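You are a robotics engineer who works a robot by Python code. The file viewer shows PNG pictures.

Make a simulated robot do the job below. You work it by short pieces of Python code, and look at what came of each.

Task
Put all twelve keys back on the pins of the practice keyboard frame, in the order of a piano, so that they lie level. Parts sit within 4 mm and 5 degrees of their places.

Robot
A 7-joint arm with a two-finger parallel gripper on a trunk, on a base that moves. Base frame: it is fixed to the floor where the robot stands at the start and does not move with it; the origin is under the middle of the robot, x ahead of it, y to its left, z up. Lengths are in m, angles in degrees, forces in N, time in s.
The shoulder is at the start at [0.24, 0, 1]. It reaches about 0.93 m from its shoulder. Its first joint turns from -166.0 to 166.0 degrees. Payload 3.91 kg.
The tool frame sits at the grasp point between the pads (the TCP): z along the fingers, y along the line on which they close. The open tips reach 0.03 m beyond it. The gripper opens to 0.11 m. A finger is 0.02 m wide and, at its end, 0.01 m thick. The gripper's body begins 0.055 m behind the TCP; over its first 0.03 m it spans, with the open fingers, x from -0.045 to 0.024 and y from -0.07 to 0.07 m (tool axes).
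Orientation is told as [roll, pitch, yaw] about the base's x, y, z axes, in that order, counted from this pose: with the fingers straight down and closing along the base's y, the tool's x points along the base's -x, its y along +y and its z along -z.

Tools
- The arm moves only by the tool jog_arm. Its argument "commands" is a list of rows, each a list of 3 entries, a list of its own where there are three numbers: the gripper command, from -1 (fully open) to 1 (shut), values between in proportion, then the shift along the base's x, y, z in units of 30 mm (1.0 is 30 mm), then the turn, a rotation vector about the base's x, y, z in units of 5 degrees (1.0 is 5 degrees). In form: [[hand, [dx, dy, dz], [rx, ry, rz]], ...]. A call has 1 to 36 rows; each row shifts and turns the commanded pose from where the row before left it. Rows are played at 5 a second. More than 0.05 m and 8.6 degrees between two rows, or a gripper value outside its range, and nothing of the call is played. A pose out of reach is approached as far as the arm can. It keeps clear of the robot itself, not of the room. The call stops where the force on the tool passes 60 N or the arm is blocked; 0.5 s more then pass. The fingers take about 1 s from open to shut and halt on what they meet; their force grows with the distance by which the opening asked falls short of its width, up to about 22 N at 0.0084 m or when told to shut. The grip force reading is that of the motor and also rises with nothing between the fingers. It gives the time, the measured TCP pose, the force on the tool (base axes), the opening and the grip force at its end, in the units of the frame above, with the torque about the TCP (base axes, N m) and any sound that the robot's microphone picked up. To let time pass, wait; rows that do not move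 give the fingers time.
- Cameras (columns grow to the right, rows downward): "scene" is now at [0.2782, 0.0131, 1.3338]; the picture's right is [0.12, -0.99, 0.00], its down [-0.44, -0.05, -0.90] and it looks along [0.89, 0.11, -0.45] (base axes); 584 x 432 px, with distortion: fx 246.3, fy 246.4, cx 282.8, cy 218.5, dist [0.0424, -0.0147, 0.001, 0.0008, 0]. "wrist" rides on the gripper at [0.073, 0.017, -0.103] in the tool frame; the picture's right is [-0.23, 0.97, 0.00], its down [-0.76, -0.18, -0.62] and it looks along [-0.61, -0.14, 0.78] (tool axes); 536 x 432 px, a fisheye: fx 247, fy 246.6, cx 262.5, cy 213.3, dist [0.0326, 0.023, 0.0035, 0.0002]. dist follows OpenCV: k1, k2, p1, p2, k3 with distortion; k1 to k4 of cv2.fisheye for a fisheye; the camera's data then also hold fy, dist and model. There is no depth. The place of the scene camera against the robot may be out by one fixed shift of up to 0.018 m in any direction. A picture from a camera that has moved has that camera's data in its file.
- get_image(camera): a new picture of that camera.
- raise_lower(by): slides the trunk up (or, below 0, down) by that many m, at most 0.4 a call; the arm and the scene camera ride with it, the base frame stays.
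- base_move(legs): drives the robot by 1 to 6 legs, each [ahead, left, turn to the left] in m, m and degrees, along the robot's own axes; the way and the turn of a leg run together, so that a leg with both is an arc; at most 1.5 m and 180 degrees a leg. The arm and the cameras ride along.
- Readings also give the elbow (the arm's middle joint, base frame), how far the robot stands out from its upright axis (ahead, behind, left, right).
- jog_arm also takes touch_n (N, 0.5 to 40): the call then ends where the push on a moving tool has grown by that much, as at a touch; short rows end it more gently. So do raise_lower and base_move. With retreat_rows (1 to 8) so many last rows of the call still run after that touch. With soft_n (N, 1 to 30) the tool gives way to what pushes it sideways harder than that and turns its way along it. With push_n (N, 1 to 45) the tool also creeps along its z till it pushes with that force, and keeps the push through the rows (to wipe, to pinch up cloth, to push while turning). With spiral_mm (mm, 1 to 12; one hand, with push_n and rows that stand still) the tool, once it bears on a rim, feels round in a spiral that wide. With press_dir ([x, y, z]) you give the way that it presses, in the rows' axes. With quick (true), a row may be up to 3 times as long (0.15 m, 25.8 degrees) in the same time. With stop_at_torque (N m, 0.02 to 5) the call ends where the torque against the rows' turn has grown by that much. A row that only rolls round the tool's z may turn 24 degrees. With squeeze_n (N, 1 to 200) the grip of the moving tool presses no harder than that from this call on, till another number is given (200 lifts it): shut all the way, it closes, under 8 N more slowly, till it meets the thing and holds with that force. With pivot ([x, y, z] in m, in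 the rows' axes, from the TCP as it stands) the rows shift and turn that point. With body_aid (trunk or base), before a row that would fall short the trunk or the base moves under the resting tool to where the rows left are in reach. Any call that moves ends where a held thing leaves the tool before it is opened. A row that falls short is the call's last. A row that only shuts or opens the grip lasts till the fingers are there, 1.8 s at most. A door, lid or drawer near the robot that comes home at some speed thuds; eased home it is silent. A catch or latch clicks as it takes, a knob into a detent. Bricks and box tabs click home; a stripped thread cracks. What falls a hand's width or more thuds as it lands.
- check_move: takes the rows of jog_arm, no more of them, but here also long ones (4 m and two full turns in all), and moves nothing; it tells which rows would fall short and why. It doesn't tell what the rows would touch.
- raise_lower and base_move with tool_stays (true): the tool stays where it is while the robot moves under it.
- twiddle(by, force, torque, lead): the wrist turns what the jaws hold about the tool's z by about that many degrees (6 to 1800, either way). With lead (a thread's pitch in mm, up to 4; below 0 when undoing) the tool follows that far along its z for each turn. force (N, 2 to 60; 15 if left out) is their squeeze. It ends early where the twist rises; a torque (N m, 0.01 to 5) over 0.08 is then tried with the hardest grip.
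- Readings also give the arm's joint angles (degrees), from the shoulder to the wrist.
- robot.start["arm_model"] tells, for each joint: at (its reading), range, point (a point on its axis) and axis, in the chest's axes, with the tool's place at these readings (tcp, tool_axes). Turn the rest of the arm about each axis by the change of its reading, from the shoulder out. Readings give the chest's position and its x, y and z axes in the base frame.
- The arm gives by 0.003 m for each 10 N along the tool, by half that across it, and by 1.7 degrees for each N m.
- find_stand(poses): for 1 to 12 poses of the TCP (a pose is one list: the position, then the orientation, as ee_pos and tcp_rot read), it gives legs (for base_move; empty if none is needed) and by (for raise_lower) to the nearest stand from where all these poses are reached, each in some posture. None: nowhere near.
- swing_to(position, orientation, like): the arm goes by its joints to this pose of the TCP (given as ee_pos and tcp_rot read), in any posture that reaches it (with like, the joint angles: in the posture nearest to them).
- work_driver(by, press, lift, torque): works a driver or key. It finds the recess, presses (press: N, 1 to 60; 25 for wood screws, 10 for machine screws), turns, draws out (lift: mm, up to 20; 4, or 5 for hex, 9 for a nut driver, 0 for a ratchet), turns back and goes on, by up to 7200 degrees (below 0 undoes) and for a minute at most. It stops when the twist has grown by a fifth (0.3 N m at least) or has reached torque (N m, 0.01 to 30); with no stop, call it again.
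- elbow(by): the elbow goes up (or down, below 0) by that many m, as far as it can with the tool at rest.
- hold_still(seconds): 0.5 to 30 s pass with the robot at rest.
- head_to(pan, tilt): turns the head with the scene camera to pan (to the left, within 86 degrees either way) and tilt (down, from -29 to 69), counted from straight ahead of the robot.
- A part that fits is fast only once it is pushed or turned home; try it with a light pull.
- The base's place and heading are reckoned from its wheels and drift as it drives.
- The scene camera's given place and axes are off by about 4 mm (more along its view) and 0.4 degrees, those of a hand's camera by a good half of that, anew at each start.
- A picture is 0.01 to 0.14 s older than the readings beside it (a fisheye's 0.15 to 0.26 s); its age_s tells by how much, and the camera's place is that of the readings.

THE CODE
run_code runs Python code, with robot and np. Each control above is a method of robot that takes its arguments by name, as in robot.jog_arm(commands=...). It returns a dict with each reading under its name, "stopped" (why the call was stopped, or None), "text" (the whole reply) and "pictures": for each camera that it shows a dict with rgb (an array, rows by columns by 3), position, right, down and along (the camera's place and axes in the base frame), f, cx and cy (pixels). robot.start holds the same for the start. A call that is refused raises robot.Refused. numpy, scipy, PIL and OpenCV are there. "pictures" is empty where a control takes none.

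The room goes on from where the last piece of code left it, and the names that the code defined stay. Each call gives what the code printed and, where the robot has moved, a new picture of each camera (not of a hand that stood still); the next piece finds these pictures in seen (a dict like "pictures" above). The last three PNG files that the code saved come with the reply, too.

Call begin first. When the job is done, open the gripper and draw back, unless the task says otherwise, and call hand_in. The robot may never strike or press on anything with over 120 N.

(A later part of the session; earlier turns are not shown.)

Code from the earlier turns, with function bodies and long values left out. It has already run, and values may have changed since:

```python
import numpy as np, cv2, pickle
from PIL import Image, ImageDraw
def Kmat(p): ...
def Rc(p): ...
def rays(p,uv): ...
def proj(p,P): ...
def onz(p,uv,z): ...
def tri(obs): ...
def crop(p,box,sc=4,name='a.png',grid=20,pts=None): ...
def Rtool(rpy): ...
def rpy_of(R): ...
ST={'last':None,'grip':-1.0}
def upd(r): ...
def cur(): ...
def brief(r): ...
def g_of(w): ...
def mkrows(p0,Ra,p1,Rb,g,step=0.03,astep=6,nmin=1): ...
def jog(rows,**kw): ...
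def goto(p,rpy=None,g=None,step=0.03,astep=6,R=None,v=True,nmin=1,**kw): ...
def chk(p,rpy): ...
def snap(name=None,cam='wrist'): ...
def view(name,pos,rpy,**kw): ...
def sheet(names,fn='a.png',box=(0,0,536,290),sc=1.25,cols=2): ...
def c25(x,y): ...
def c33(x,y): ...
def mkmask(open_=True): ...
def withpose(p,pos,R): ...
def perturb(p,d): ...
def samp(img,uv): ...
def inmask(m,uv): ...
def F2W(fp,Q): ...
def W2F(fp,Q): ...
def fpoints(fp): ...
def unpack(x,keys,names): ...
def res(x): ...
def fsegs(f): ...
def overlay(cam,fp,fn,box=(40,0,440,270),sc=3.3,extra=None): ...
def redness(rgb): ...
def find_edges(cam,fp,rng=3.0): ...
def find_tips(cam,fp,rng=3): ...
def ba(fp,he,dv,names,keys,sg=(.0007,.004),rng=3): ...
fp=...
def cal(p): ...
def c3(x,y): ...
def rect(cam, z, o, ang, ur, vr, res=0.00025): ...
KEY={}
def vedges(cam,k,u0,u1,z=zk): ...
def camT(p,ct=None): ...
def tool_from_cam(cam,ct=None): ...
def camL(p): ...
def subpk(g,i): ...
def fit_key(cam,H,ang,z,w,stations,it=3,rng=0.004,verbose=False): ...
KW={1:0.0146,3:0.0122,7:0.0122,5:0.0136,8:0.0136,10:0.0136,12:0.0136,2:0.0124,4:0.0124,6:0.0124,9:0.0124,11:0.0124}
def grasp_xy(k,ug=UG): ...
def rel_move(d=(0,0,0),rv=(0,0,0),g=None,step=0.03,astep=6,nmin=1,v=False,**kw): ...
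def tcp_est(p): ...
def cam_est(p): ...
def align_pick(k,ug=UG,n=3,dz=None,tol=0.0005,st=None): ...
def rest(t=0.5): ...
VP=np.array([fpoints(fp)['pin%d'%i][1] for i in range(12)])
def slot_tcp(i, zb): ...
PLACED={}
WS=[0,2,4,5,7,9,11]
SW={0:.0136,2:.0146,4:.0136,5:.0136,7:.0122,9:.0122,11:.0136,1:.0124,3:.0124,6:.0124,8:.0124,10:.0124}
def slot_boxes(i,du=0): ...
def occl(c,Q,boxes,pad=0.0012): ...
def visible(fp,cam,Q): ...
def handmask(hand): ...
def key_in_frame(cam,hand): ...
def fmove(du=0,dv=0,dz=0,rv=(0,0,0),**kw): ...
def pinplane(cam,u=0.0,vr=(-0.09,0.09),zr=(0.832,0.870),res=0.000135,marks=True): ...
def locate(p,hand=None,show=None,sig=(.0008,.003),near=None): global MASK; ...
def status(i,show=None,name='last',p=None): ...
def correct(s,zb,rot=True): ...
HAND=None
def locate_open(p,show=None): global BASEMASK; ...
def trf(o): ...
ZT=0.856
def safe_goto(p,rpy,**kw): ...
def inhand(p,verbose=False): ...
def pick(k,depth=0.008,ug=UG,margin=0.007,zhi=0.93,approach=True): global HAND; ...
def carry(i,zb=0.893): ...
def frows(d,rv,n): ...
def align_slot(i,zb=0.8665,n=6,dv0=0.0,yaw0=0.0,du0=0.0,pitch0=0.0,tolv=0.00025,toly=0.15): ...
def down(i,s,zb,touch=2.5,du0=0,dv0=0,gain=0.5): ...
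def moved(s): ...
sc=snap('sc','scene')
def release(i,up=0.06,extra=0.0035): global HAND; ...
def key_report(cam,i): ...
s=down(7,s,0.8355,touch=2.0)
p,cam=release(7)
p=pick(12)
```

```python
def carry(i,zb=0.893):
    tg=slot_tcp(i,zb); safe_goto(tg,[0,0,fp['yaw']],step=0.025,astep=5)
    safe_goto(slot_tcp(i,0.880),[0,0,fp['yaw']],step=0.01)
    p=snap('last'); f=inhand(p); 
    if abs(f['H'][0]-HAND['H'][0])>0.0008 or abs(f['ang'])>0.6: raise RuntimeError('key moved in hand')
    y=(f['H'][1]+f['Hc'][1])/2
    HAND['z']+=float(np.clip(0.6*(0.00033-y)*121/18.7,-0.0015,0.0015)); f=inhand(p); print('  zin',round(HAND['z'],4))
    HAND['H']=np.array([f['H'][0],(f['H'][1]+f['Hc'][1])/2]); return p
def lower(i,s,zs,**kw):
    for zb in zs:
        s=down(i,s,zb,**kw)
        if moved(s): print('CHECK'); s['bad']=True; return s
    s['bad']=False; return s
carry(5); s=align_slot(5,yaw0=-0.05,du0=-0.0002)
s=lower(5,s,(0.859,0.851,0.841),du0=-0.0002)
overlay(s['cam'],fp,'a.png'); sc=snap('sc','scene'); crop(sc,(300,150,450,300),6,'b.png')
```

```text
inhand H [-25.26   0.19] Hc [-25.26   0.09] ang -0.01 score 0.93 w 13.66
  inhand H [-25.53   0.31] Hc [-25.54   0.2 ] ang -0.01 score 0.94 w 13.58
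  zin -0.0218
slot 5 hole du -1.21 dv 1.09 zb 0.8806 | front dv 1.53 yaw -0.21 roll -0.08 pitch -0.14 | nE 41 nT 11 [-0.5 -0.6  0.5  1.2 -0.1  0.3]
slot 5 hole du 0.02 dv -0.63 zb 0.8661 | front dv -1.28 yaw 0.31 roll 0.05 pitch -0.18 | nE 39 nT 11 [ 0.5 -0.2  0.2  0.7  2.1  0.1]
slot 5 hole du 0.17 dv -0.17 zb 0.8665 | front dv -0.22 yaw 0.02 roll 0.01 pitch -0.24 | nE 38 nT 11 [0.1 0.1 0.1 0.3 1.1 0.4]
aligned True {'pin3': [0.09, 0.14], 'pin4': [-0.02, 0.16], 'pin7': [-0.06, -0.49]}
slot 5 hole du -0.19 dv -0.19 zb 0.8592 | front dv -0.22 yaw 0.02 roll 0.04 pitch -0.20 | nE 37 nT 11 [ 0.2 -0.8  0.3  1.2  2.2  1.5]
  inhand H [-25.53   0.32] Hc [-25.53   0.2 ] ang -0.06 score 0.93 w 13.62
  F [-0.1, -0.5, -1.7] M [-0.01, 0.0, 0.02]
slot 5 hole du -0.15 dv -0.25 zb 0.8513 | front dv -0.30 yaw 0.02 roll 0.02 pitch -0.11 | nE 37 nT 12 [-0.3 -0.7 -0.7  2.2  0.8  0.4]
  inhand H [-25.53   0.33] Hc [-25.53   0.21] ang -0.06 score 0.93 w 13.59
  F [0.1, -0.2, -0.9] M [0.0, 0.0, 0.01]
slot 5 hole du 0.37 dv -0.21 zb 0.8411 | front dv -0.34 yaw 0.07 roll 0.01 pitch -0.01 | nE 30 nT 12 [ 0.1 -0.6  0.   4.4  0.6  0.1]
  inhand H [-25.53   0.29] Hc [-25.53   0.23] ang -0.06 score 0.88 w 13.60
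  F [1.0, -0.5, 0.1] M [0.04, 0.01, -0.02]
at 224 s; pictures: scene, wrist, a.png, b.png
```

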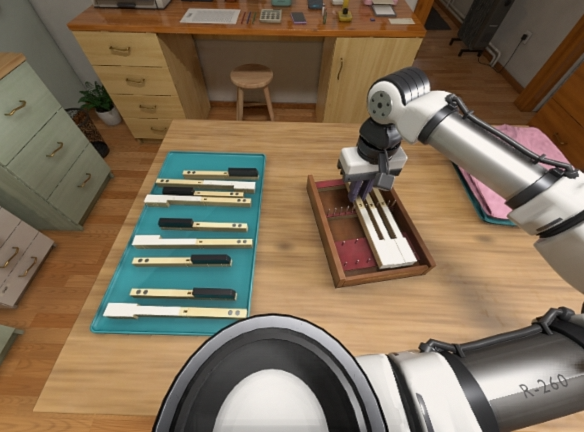

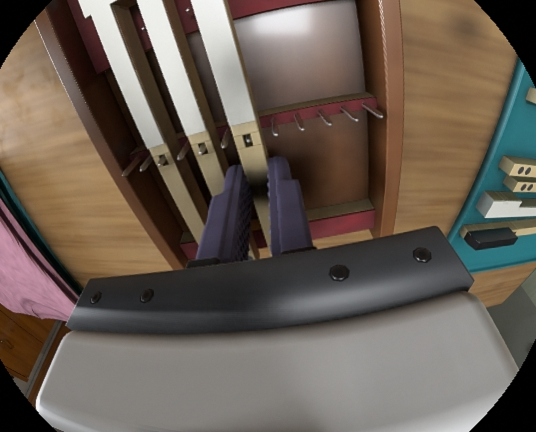

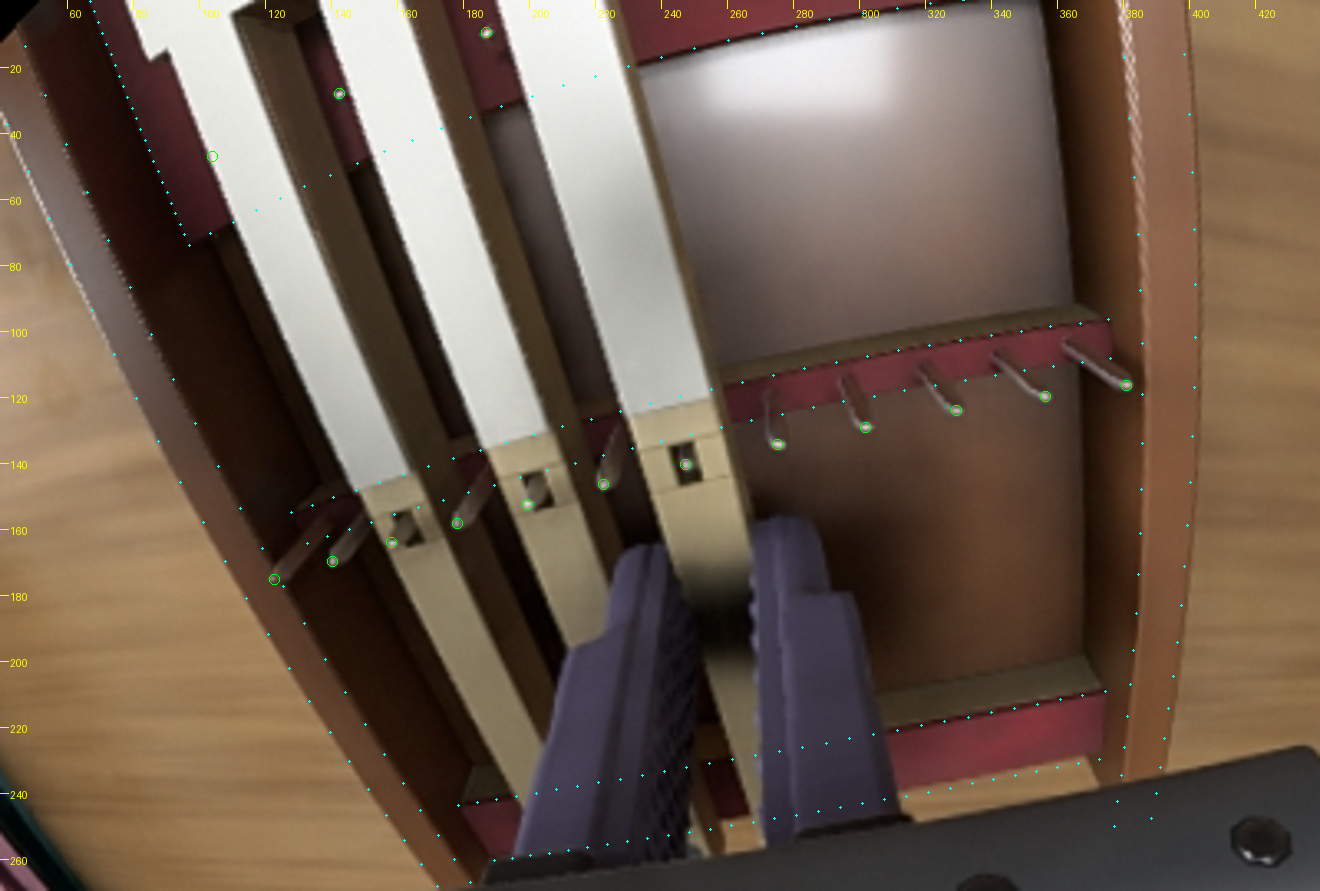

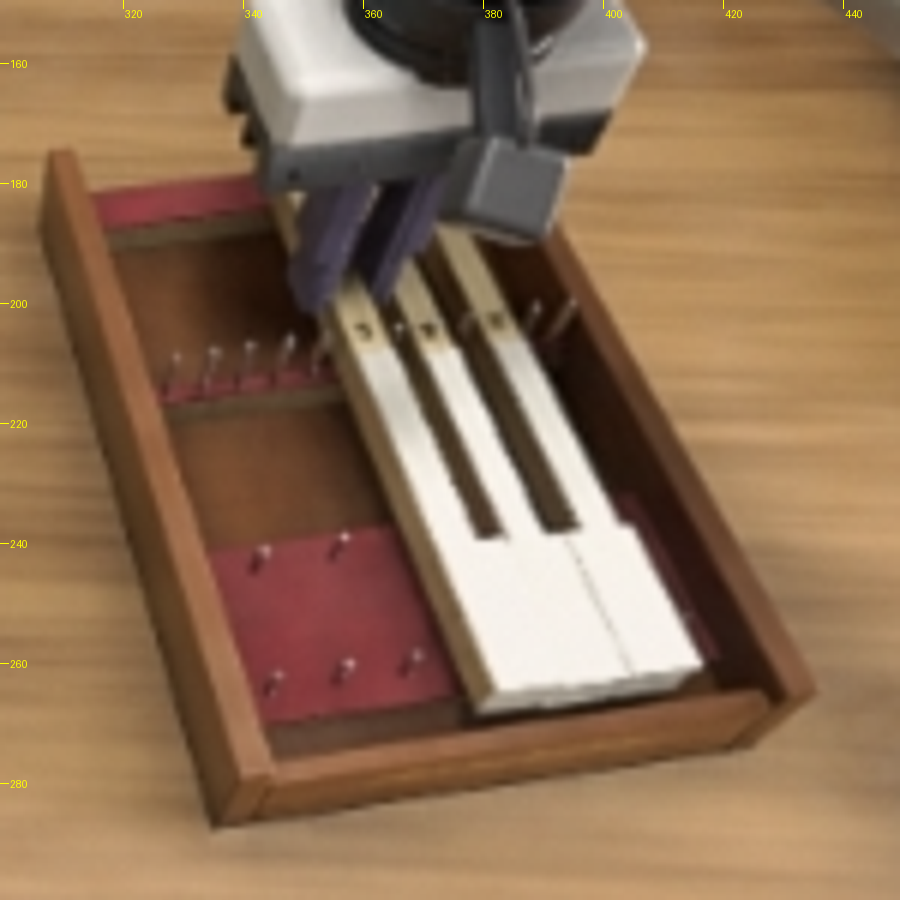

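```python
s=down(5,s,0.8357,touch=2.0,du0=-0.0002)
p,cam=release(5); key_report(cam,5).save('a.png')
p=pick(10,depth=0.0048); crop(p,(150,0,400,270),3,'b.png')
```

```text
slot 5 hole du -0.17 dv 0.08 zb 0.8360 | front dv 0.02 yaw 0.03 roll -0.08 pitch -0.07 | nE 27 nT 13 [-0.3  0.1 -0.4  2.  -0.3  0.1]
  inhand H [-25.63   0.42] Hc [-25.63   0.24] ang -0.07 score 0.81 w 13.60
  F [1.3, -0.9, 0.2] M [-0.01, -0.02, 0.0]
align 10 d [ -0.66  -0.68 -10.86] rv [ 0.02  0.06 -0.07] score 0.92 w 13.55 z 0.8709
align 10 d [ 0.21  0.5  -0.18] rv [ 0.03  0.09 -0.04] score 0.93 w 13.63 z 0.8602
at depth 4.1 [-0.05  0.02 86.99]
width 0.0127 22.2 zin -0.0259
  inhand H [-23.57   0.44] Hc [-23.57   0.41] ang 0.02 score 0.93 w 13.64
t 245.9 pos [1.1397, 0.162, 0.9371] rot [-0.1, 0.0, 87.0] F [-0.5, -0.2, -0.4] M [0.03, -0.04, -0.01] w 0.0127 ff 21.6 | stop: None
    q [23.7, 102.9, -80.3, 97.2, 104.0, -97.8, -11.6] elb [1.0161, -0.1733, 1.0836] chest [0.5829, -0.0649, 1.0007] []
  inhand H [-23.54   0.44] Hc [-23.54   0.48] ang 0.04 score 0.93 w 13.60
at 246 s; pictures: scene, wrist, a.png, b.png
```

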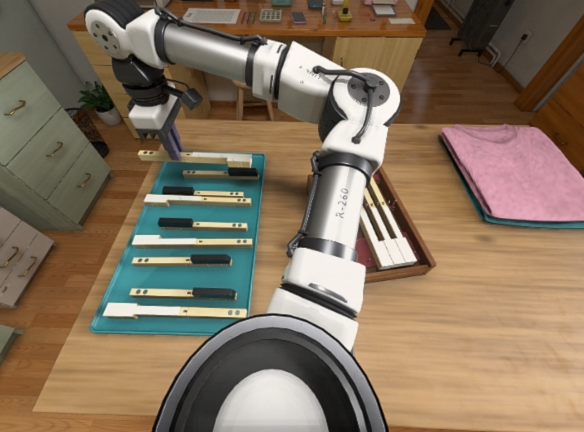

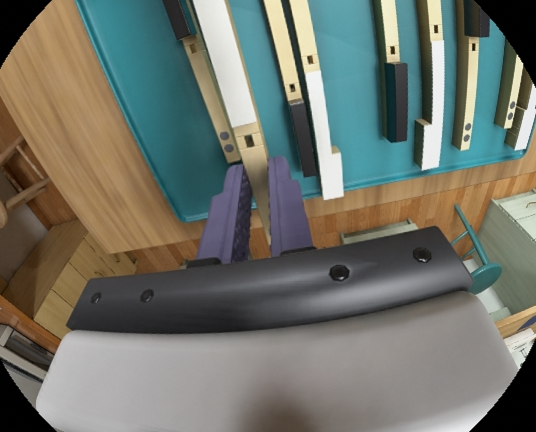

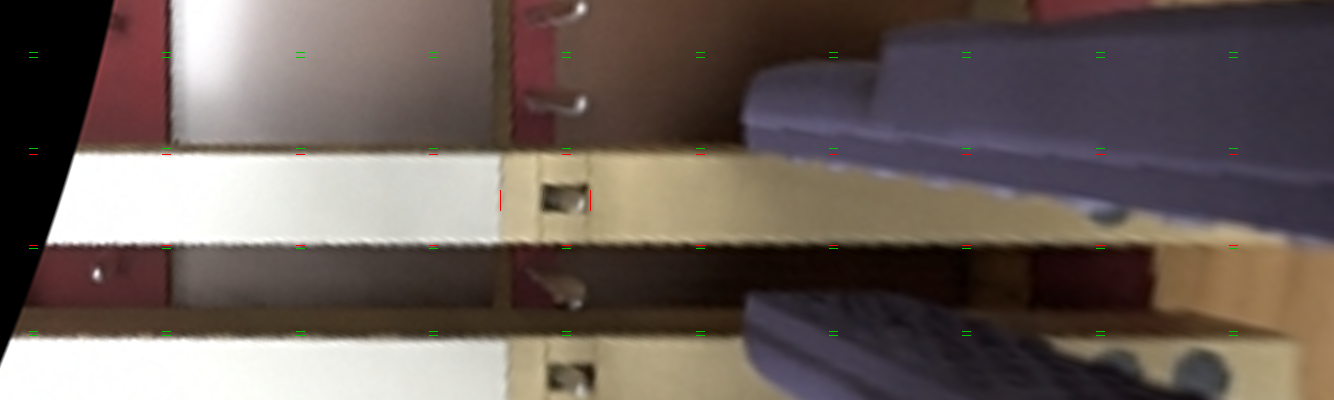

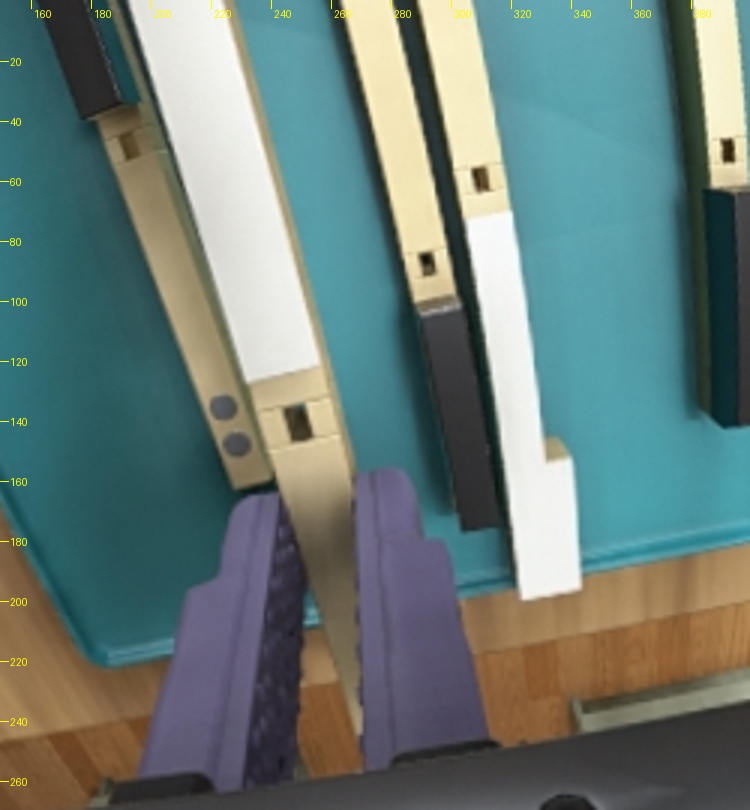

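```python
carry(4); s=align_slot(4,dv0=0.00015,du0=0.0,toly=0.12)
s=lower(4,s,(0.859,0.851,0.8445,0.8415),dv0=0.00015)
overlay(s['cam'],fp,'a.png'); sc=snap('sc','scene'); crop(sc,(300,150,450,300),6,'b.png')
```

```text
inhand H [-23.42   0.29] Hc [-23.42   0.22] ang 0.04 score 0.93 w 13.72
  inhand H [-23.53   0.34] Hc [-23.53   0.26] ang 0.04 score 0.94 w 13.69
  zin -0.0256
slot 4 hole du 0.20 dv 1.87 zb 0.8803 | front dv 1.84 yaw 0.02 roll 0.05 pitch 0.11 | nE 35 nT 14 [ 0.1 -0.4 -1.   2.6  1.2 -0.7]
slot 4 hole du 0.07 dv -0.05 zb 0.8670 | front dv -0.06 yaw 0.01 roll -0.01 pitch 0.04 | nE 36 nT 12 [-0.4 -0.3  0.3  0.9  0.2 -1.2]
aligned True {'pin2': [-0.0, 0.2], 'pin3': [-0.24, -0.25], 'pin6': [-0.1, -0.16]}
slot 4 hole du 0.32 dv -0.41 zb 0.8593 | front dv -0.48 yaw 0.04 roll -0.01 pitch 0.01 | nE 33 nT 12 [-0.1 -0.4  0.3  0.6  0.2 -0.7]
  inhand H [-23.53   0.34] Hc [-23.53   0.28] ang 0.02 score 0.93 w 13.65
  F [1.0, 0.0, -1.0] M [0.03, 0.02, 0.02]
slot 4 hole du -0.12 dv -0.24 zb 0.8509 | front dv -0.14 yaw -0.05 roll 0.06 pitch 0.09 | nE 34 nT 12 [-0.   0.   0.1  1.4  0.9  0.4]
  inhand H [-23.5    0.32] Hc [-23.5    0.28] ang 0.00 score 0.93 w 13.66
  F [0.4, 0.7, -1.2] M [-0.02, -0.03, -0.02]
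slot 4 hole du 0.34 dv -0.19 zb 0.8444 | front dv -0.25 yaw 0.03 roll -0.03 pitch 0.09 | nE 32 nT 12 [-0.3  0.1  0.   1.   0.5 -1.1]
  inhand H [-23.54   0.35] Hc [-23.54   0.29] ang 0.02 score 0.91 w 13.68
  F [0.5, 0.1, -1.0] M [-0.01, 0.0, -0.01]
slot 4 hole du -0.64 dv -0.03 zb 0.8409 | front dv 0.00 yaw -0.02 roll 0.00 pitch 0.20 | nE 24 nT 12 [-0.8 -0.2  1.4  3.1 -0.5 -1.1]
  inhand H [-23.52   0.31] Hc [-23.52   0.33] ang 0.00 score 0.90 w 13.58
  F [0.5, 0.8, -1.2] M [-0.01, -0.01, -0.01]
at 262 s; pictures: scene, wrist, a.png, b.png
```

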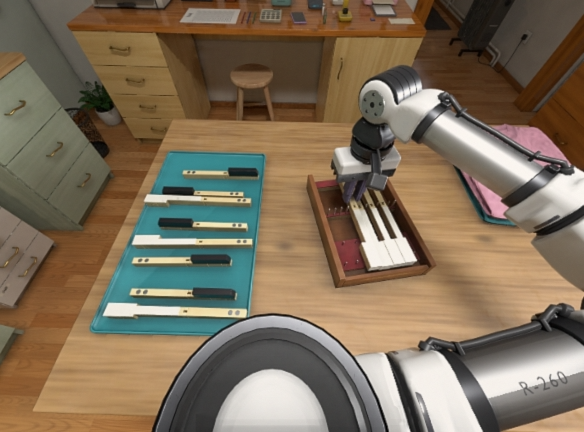

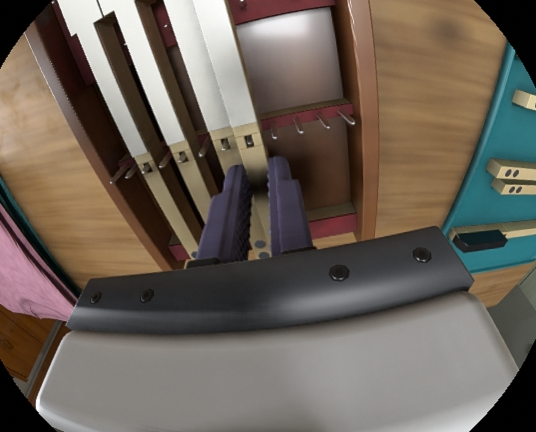

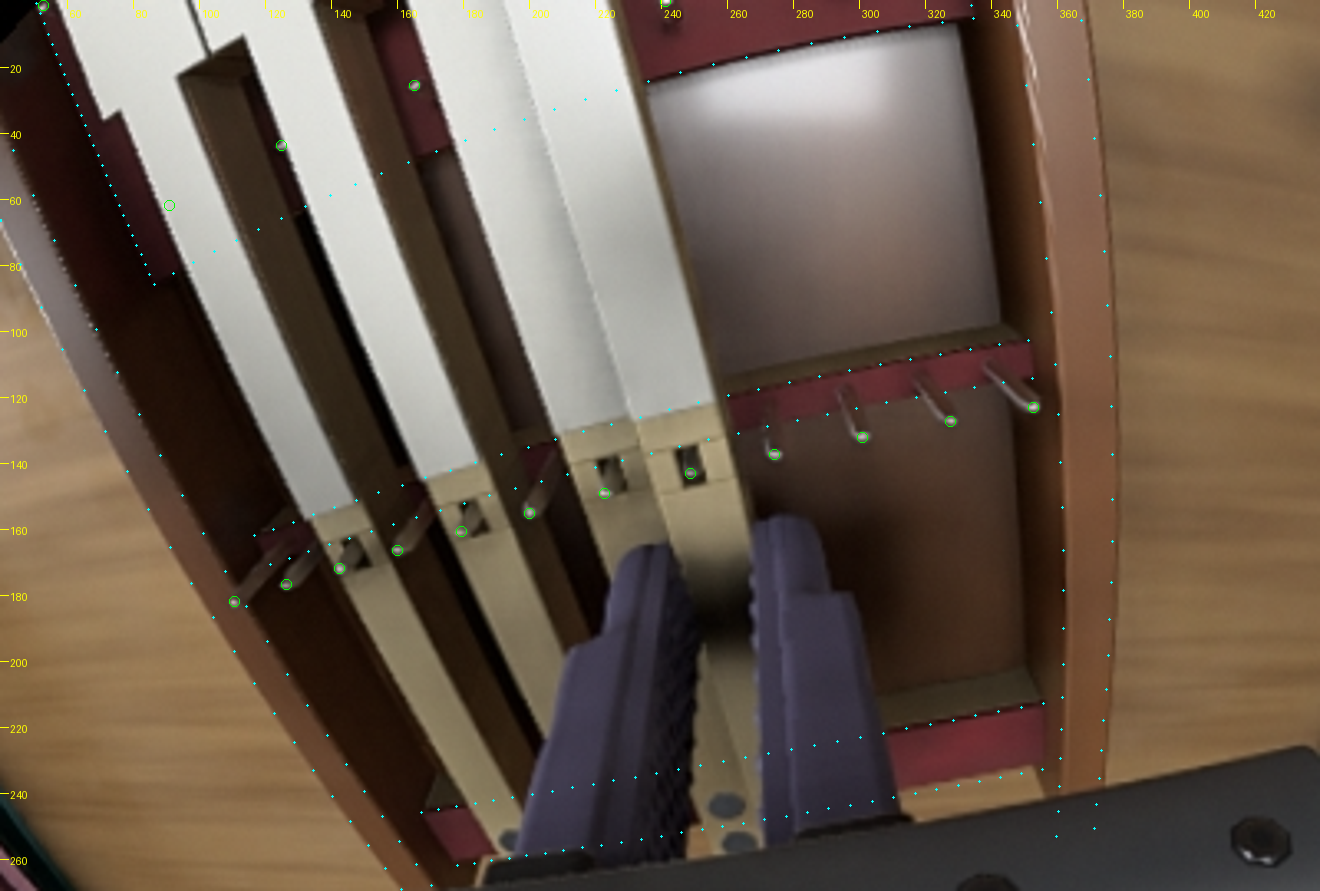

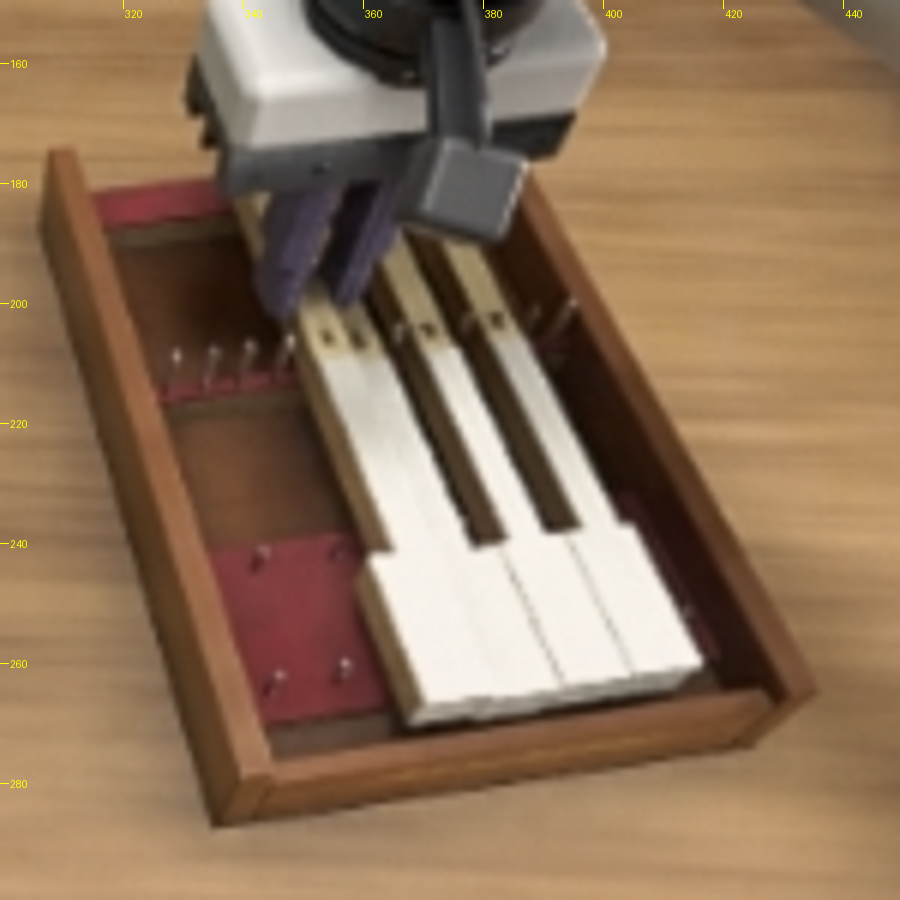

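```python
p,cam=release(4); key_report(cam,4).save('a.png')
sc=snap('sc','scene'); crop(sc,(300,150,450,300),6,'b.png')
def chk_path(poses):
    p0,Ra=cur(); rows=[]; marks=[]
    for pp,rpy in poses:
        rows+=mkrows(p0,Ra,pp,Rtool(rpy),ST['grip'],0.08,20); p0=np.array(pp,float);Ra=Rtool(rpy); marks.append(len(rows))
    return marks,robot.check_move(commands=rows)['text']
g=grasp_xy(1)
print(chk_path([([0.95,0.08,0.93],[0,0,130]),([*g,0.93],[0,0,267.7]),([*g,0.845],[0,0,267.7])]))
g=grasp_xy(5)
print(chk_path([([0.95,0.08,0.93],[0,0,130]),([*g,0.93],[0,0,269.7]),([*g,0.845],[0,0,269.7])]))
print(chk_path([([*g,0.93],[0,0,269.7]),([*g,0.845],[0,0,269.7])]))
for k in (1,2,5): print(k,robot.find_stand(poses=[[*grasp_xy(k),0.845,0,0,KEY[k]['ang']],[*grasp_xy(k),0.93,0,0,KEY[k]['ang']]])['text'])
```

```text
([7, 14, 16], 'would fall short: row 12, 13, 14, 15, 16 (row 12: joint 4 at its end (1 is at the shoulder); short by 0.013 m and 13.0 degrees; the last pose is in reach with the trunk moved by -0.15 m; with body_aid the robot looks for a place from which the rows are in reach)')
([7, 14, 16], 'every row is in reach')
([5, 7], 'would fall short: row 5, 6, 7 (row 5: joint 2, 7 at its end (1 is at the shoulder); short by 0.003 m and 1.0 degrees; another posture of the arm reaches the last pose; with body_aid the robot looks for a place from which the rows are in reach)')
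1 legs: []
by: -0.2
2 legs: []
by: -0.1
5 legs: []
by: 0.0
at 268 s; pictures: scene, wrist, a.png, b.png
```

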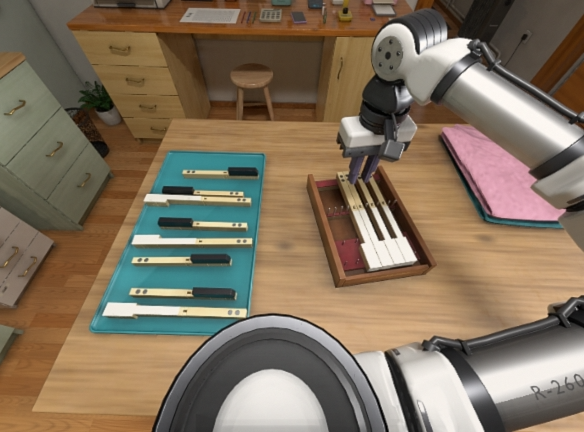

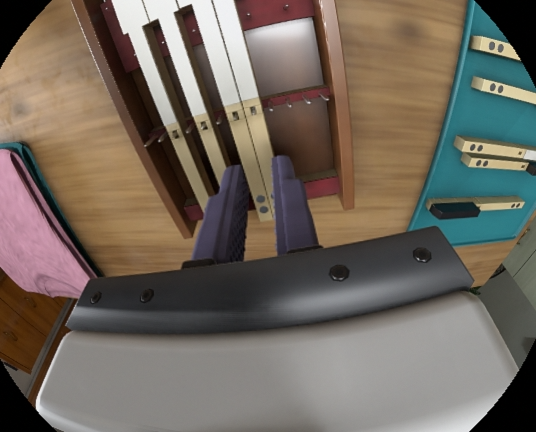

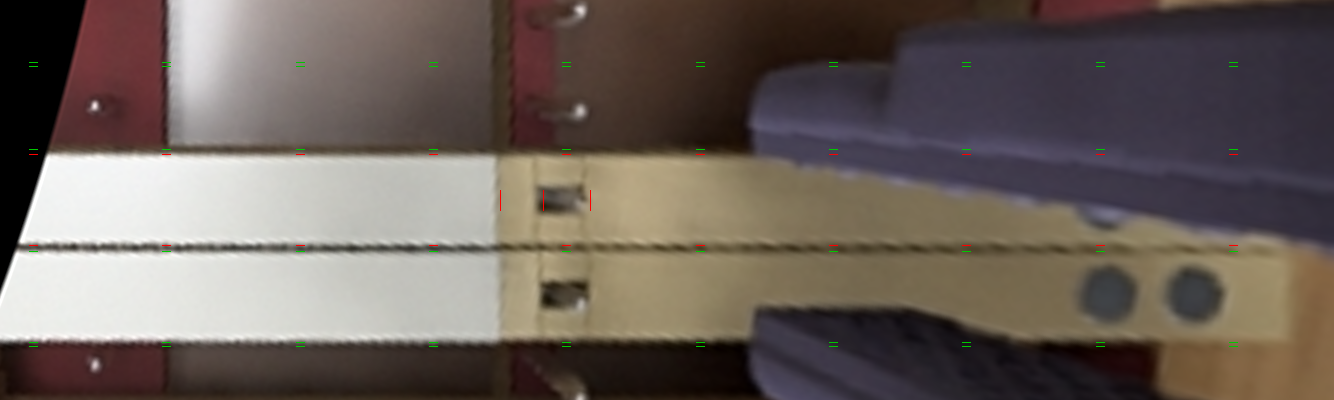

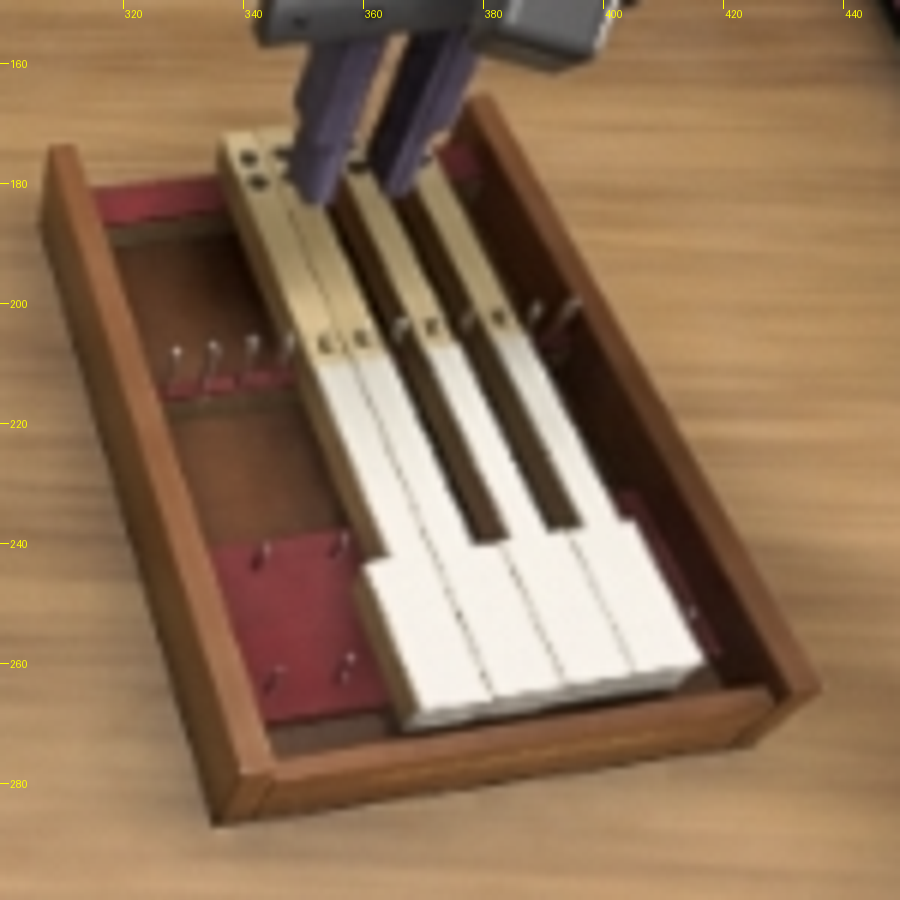

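```python
safe_goto([0.97,0.06,0.935],[0,0,130],g=g_of(KW[5]+0.007))
p=pick(5,depth=0.005); crop(p,(150,0,400,270),3,'b.png')
```

```text
align 5 d [ -0.32  -0.63 -12.35] rv [-0.06 -0.08  0.09] score 0.9 w 13.53 z 0.8723
align 5 d [ 0.87  0.38 -0.38] rv [ 0.01 -0.03  0.12] score 0.87 w 13.51 z 0.8604
align 5 d [ 0.01 -0.49  1.23] rv [ 0.01 -0.01  0.15] score 0.81 w 13.46 z 0.8588
align 5 d [-0.3   0.03 -1.29] rv [-0.02 -0.11  0.13] score 0.82 w 13.59 z 0.8613
at depth 4.9 [  0.41  -0.   -89.63]
width 0.0126 22.3 zin -0.0251
  inhand H [-21.59   0.58] Hc [-21.59   0.49] ang -0.28 score 0.55 w 13.46
t 292.6 pos [0.9661, 0.0788, 0.9372] rot [0.4, 0.0, -89.7] F [0.0, 0.5, 0.1] M [-0.02, 0.0, 0.0] w 0.0126 ff 22.5 | stop: None
    q [39.0, 93.4, -64.6, 133.8, 110.2, -105.7, -172.2] elb [0.9828, -0.2648, 1.0335] chest [0.5843, -0.0646, 0.9969] []
  inhand H [-23.76   0.48] Hc [-23.76  -0.09] ang -0.93 score 0.84 w 13.66
at 293 s; pictures: scene, wrist, b.png
```

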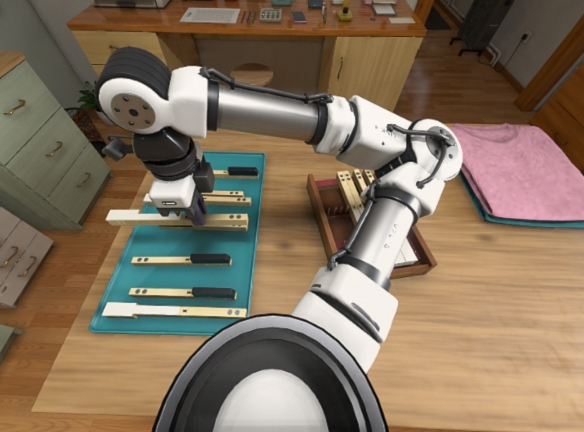

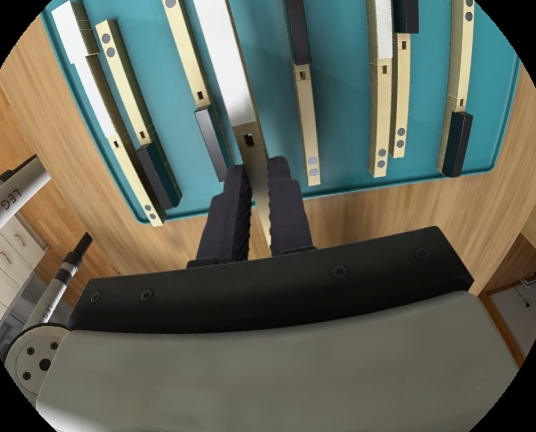

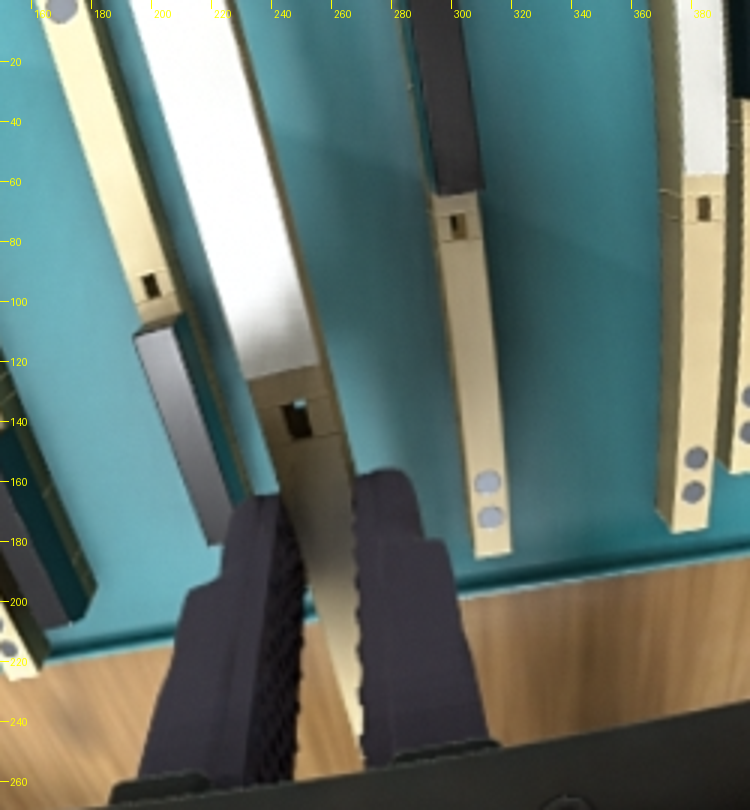

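```python
HAND['H']=np.array([-0.0238,0.0003])
safe_goto([1.0,0.04,0.94],[0,0,135],step=0.025,astep=5)
carry(11); s=align_slot(11,dv0=-0.0001,toly=0.12)
overlay(s['cam'],fp,'a.png'); Image.fromarray(pinplane(s['cam'])).save('b.png')
```

```text
inhand H [-24.38   0.37] Hc [-24.38   0.32] ang -0.11 score 0.93 w 13.71
  inhand H [-24.36   0.36] Hc [-24.36   0.31] ang -0.11 score 0.93 w 13.71
  zin -0.0251
slot 11 hole du -2.38 dv 0.48 zb 0.8803 | front dv 0.24 yaw 0.12 roll 0.26 pitch -0.30 | nE 33 nT 9 [ 0.4  0.2 -0.   0.1 -0.4  0.4]
slot 11 hole du -0.30 dv 0.45 zb 0.8664 | front dv 0.09 yaw 0.18 roll 0.29 pitch -0.27 | nE 29 nT 9 [-0.8  0.  -0.2  0.7 -1.1  0.2]
slot 11 hole du 0.06 dv 0.44 zb 0.8660 | front dv 0.72 yaw -0.14 roll 0.18 pitch -0.31 | nE 28 nT 8 [-0.4  0.1 -0.5  0.2 -0.3 -0.7]
slot 11 hole du 0.27 dv -0.38 zb 0.8667 | front dv -0.20 yaw -0.09 roll 0.21 pitch -0.31 | nE 28 nT 8 [-0.1 -1.  -0.4  1.9 -0.3 -0.8]
slot 11 hole du -0.42 dv -0.23 zb 0.8668 | front dv -0.07 yaw -0.08 roll 0.36 pitch 0.14 | nE 29 nT 9 [-0.4 -0.9 -0.4  2.  -0.3  0.2]
aligned True {'pin9': [-0.07, -0.05], 'pin10': [0.09, 0.04]}
at 314 s; pictures: scene, wrist, a.png, b.png
```

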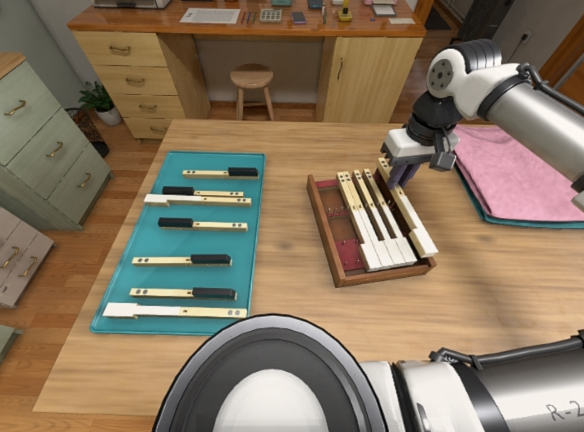

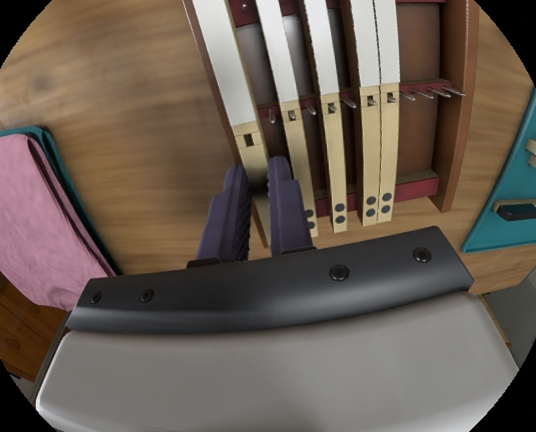

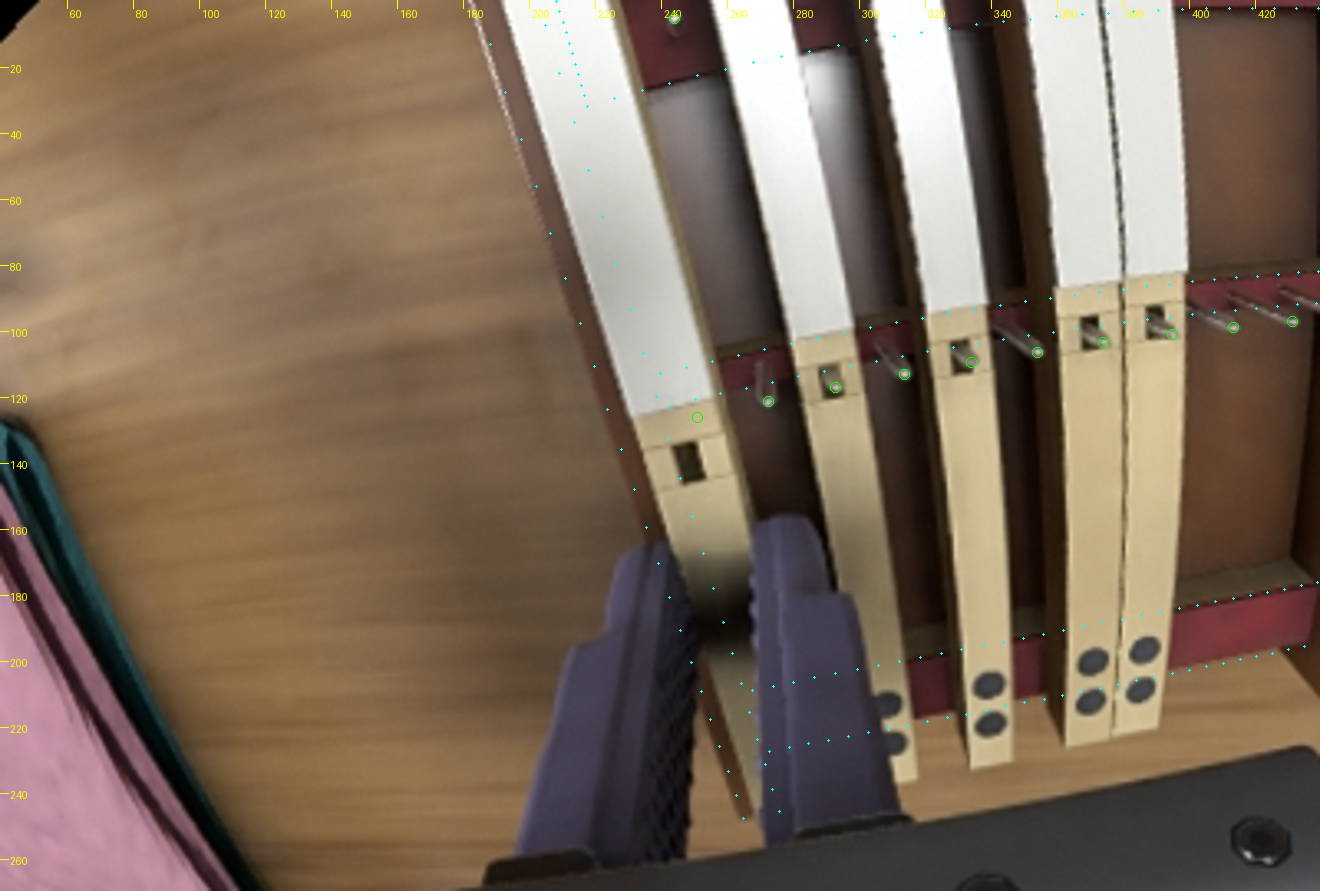

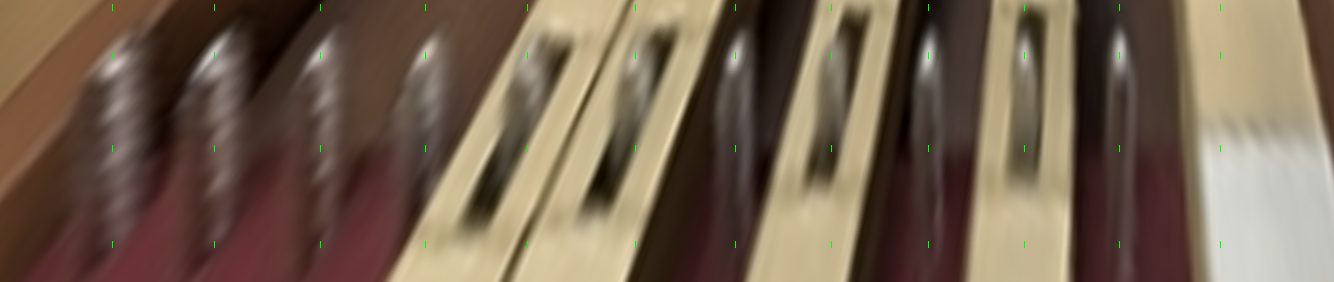

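```python
s=lower(11,s,(0.859,0.853,0.847,0.841,0.838),dv0=0.0)
overlay(s['cam'],fp,'a.png'); sc=snap('sc','scene'); crop(sc,(300,150,450,300),6,'b.png')
```

```text
slot 11 hole du -0.61 dv -0.32 zb 0.8579 | front dv -0.23 yaw -0.04 roll 0.38 pitch 0.12 | nE 26 nT 10 [ 0.2 -0.3 -0.3  0.9  0.9  0.4]
  inhand H [-24.38   0.34] Hc [-24.38   0.28] ang -0.06 score 0.93 w 13.68
  F [0.1, -0.3, 0.0] M [0.01, 0.01, 0.0]
slot 11 hole du -0.06 dv -0.39 zb 0.8538 | front dv -0.30 yaw -0.04 roll 0.35 pitch 0.07 | nE 24 nT 9 [-0.3  0.1 -1.3  1.   0.2  0.3]
  inhand H [-24.38   0.35] Hc [-24.38   0.29] ang -0.04 score 0.93 w 13.69
  F [0.2, 0.3, 0.3] M [0.01, 0.01, 0.06]
slot 11 hole du -0.00 dv -0.35 zb 0.8468 | front dv -0.20 yaw -0.07 roll 0.32 pitch 0.08 | nE 24 nT 8 [-0.  -0.1 -0.4  1.2 -0.3  0. ]
  inhand H [-24.39   0.34] Hc [-24.39   0.29] ang -0.03 score 0.91 w 13.70
  F [0.5, -0.6, -1.2] M [0.0, 0.02, 0.02]
slot 11 hole du 0.25 dv -0.27 zb 0.8404 | front dv -0.12 yaw -0.07 roll 0.43 pitch 0.17 | nE 16 nT 9 [ 0.3 -0.1 -0.2  3.   0.3  0.3]
  inhand H [-24.38   0.29] Hc [-24.38   0.31] ang 0.05 score 0.90 w 13.76
  F [-0.4, 0.9, -0.8] M [0.01, -0.02, 0.0]
slot 11 hole du 0.40 dv -0.31 zb 0.8384 | front dv -0.22 yaw -0.04 roll 0.35 pitch 0.18 | nE 15 nT 9 [-0.2 -0.6 -0.5  3.7  0.  -0.5]
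  inhand H [-24.39   0.27] Hc [-24.39   0.29] ang -0.09 score 0.86 w 13.63
  F [-0.5, 1.0, -0.7] M [0.02, -0.02, 0.01]
at 324 s; pictures: scene, wrist, a.png, b.png
```

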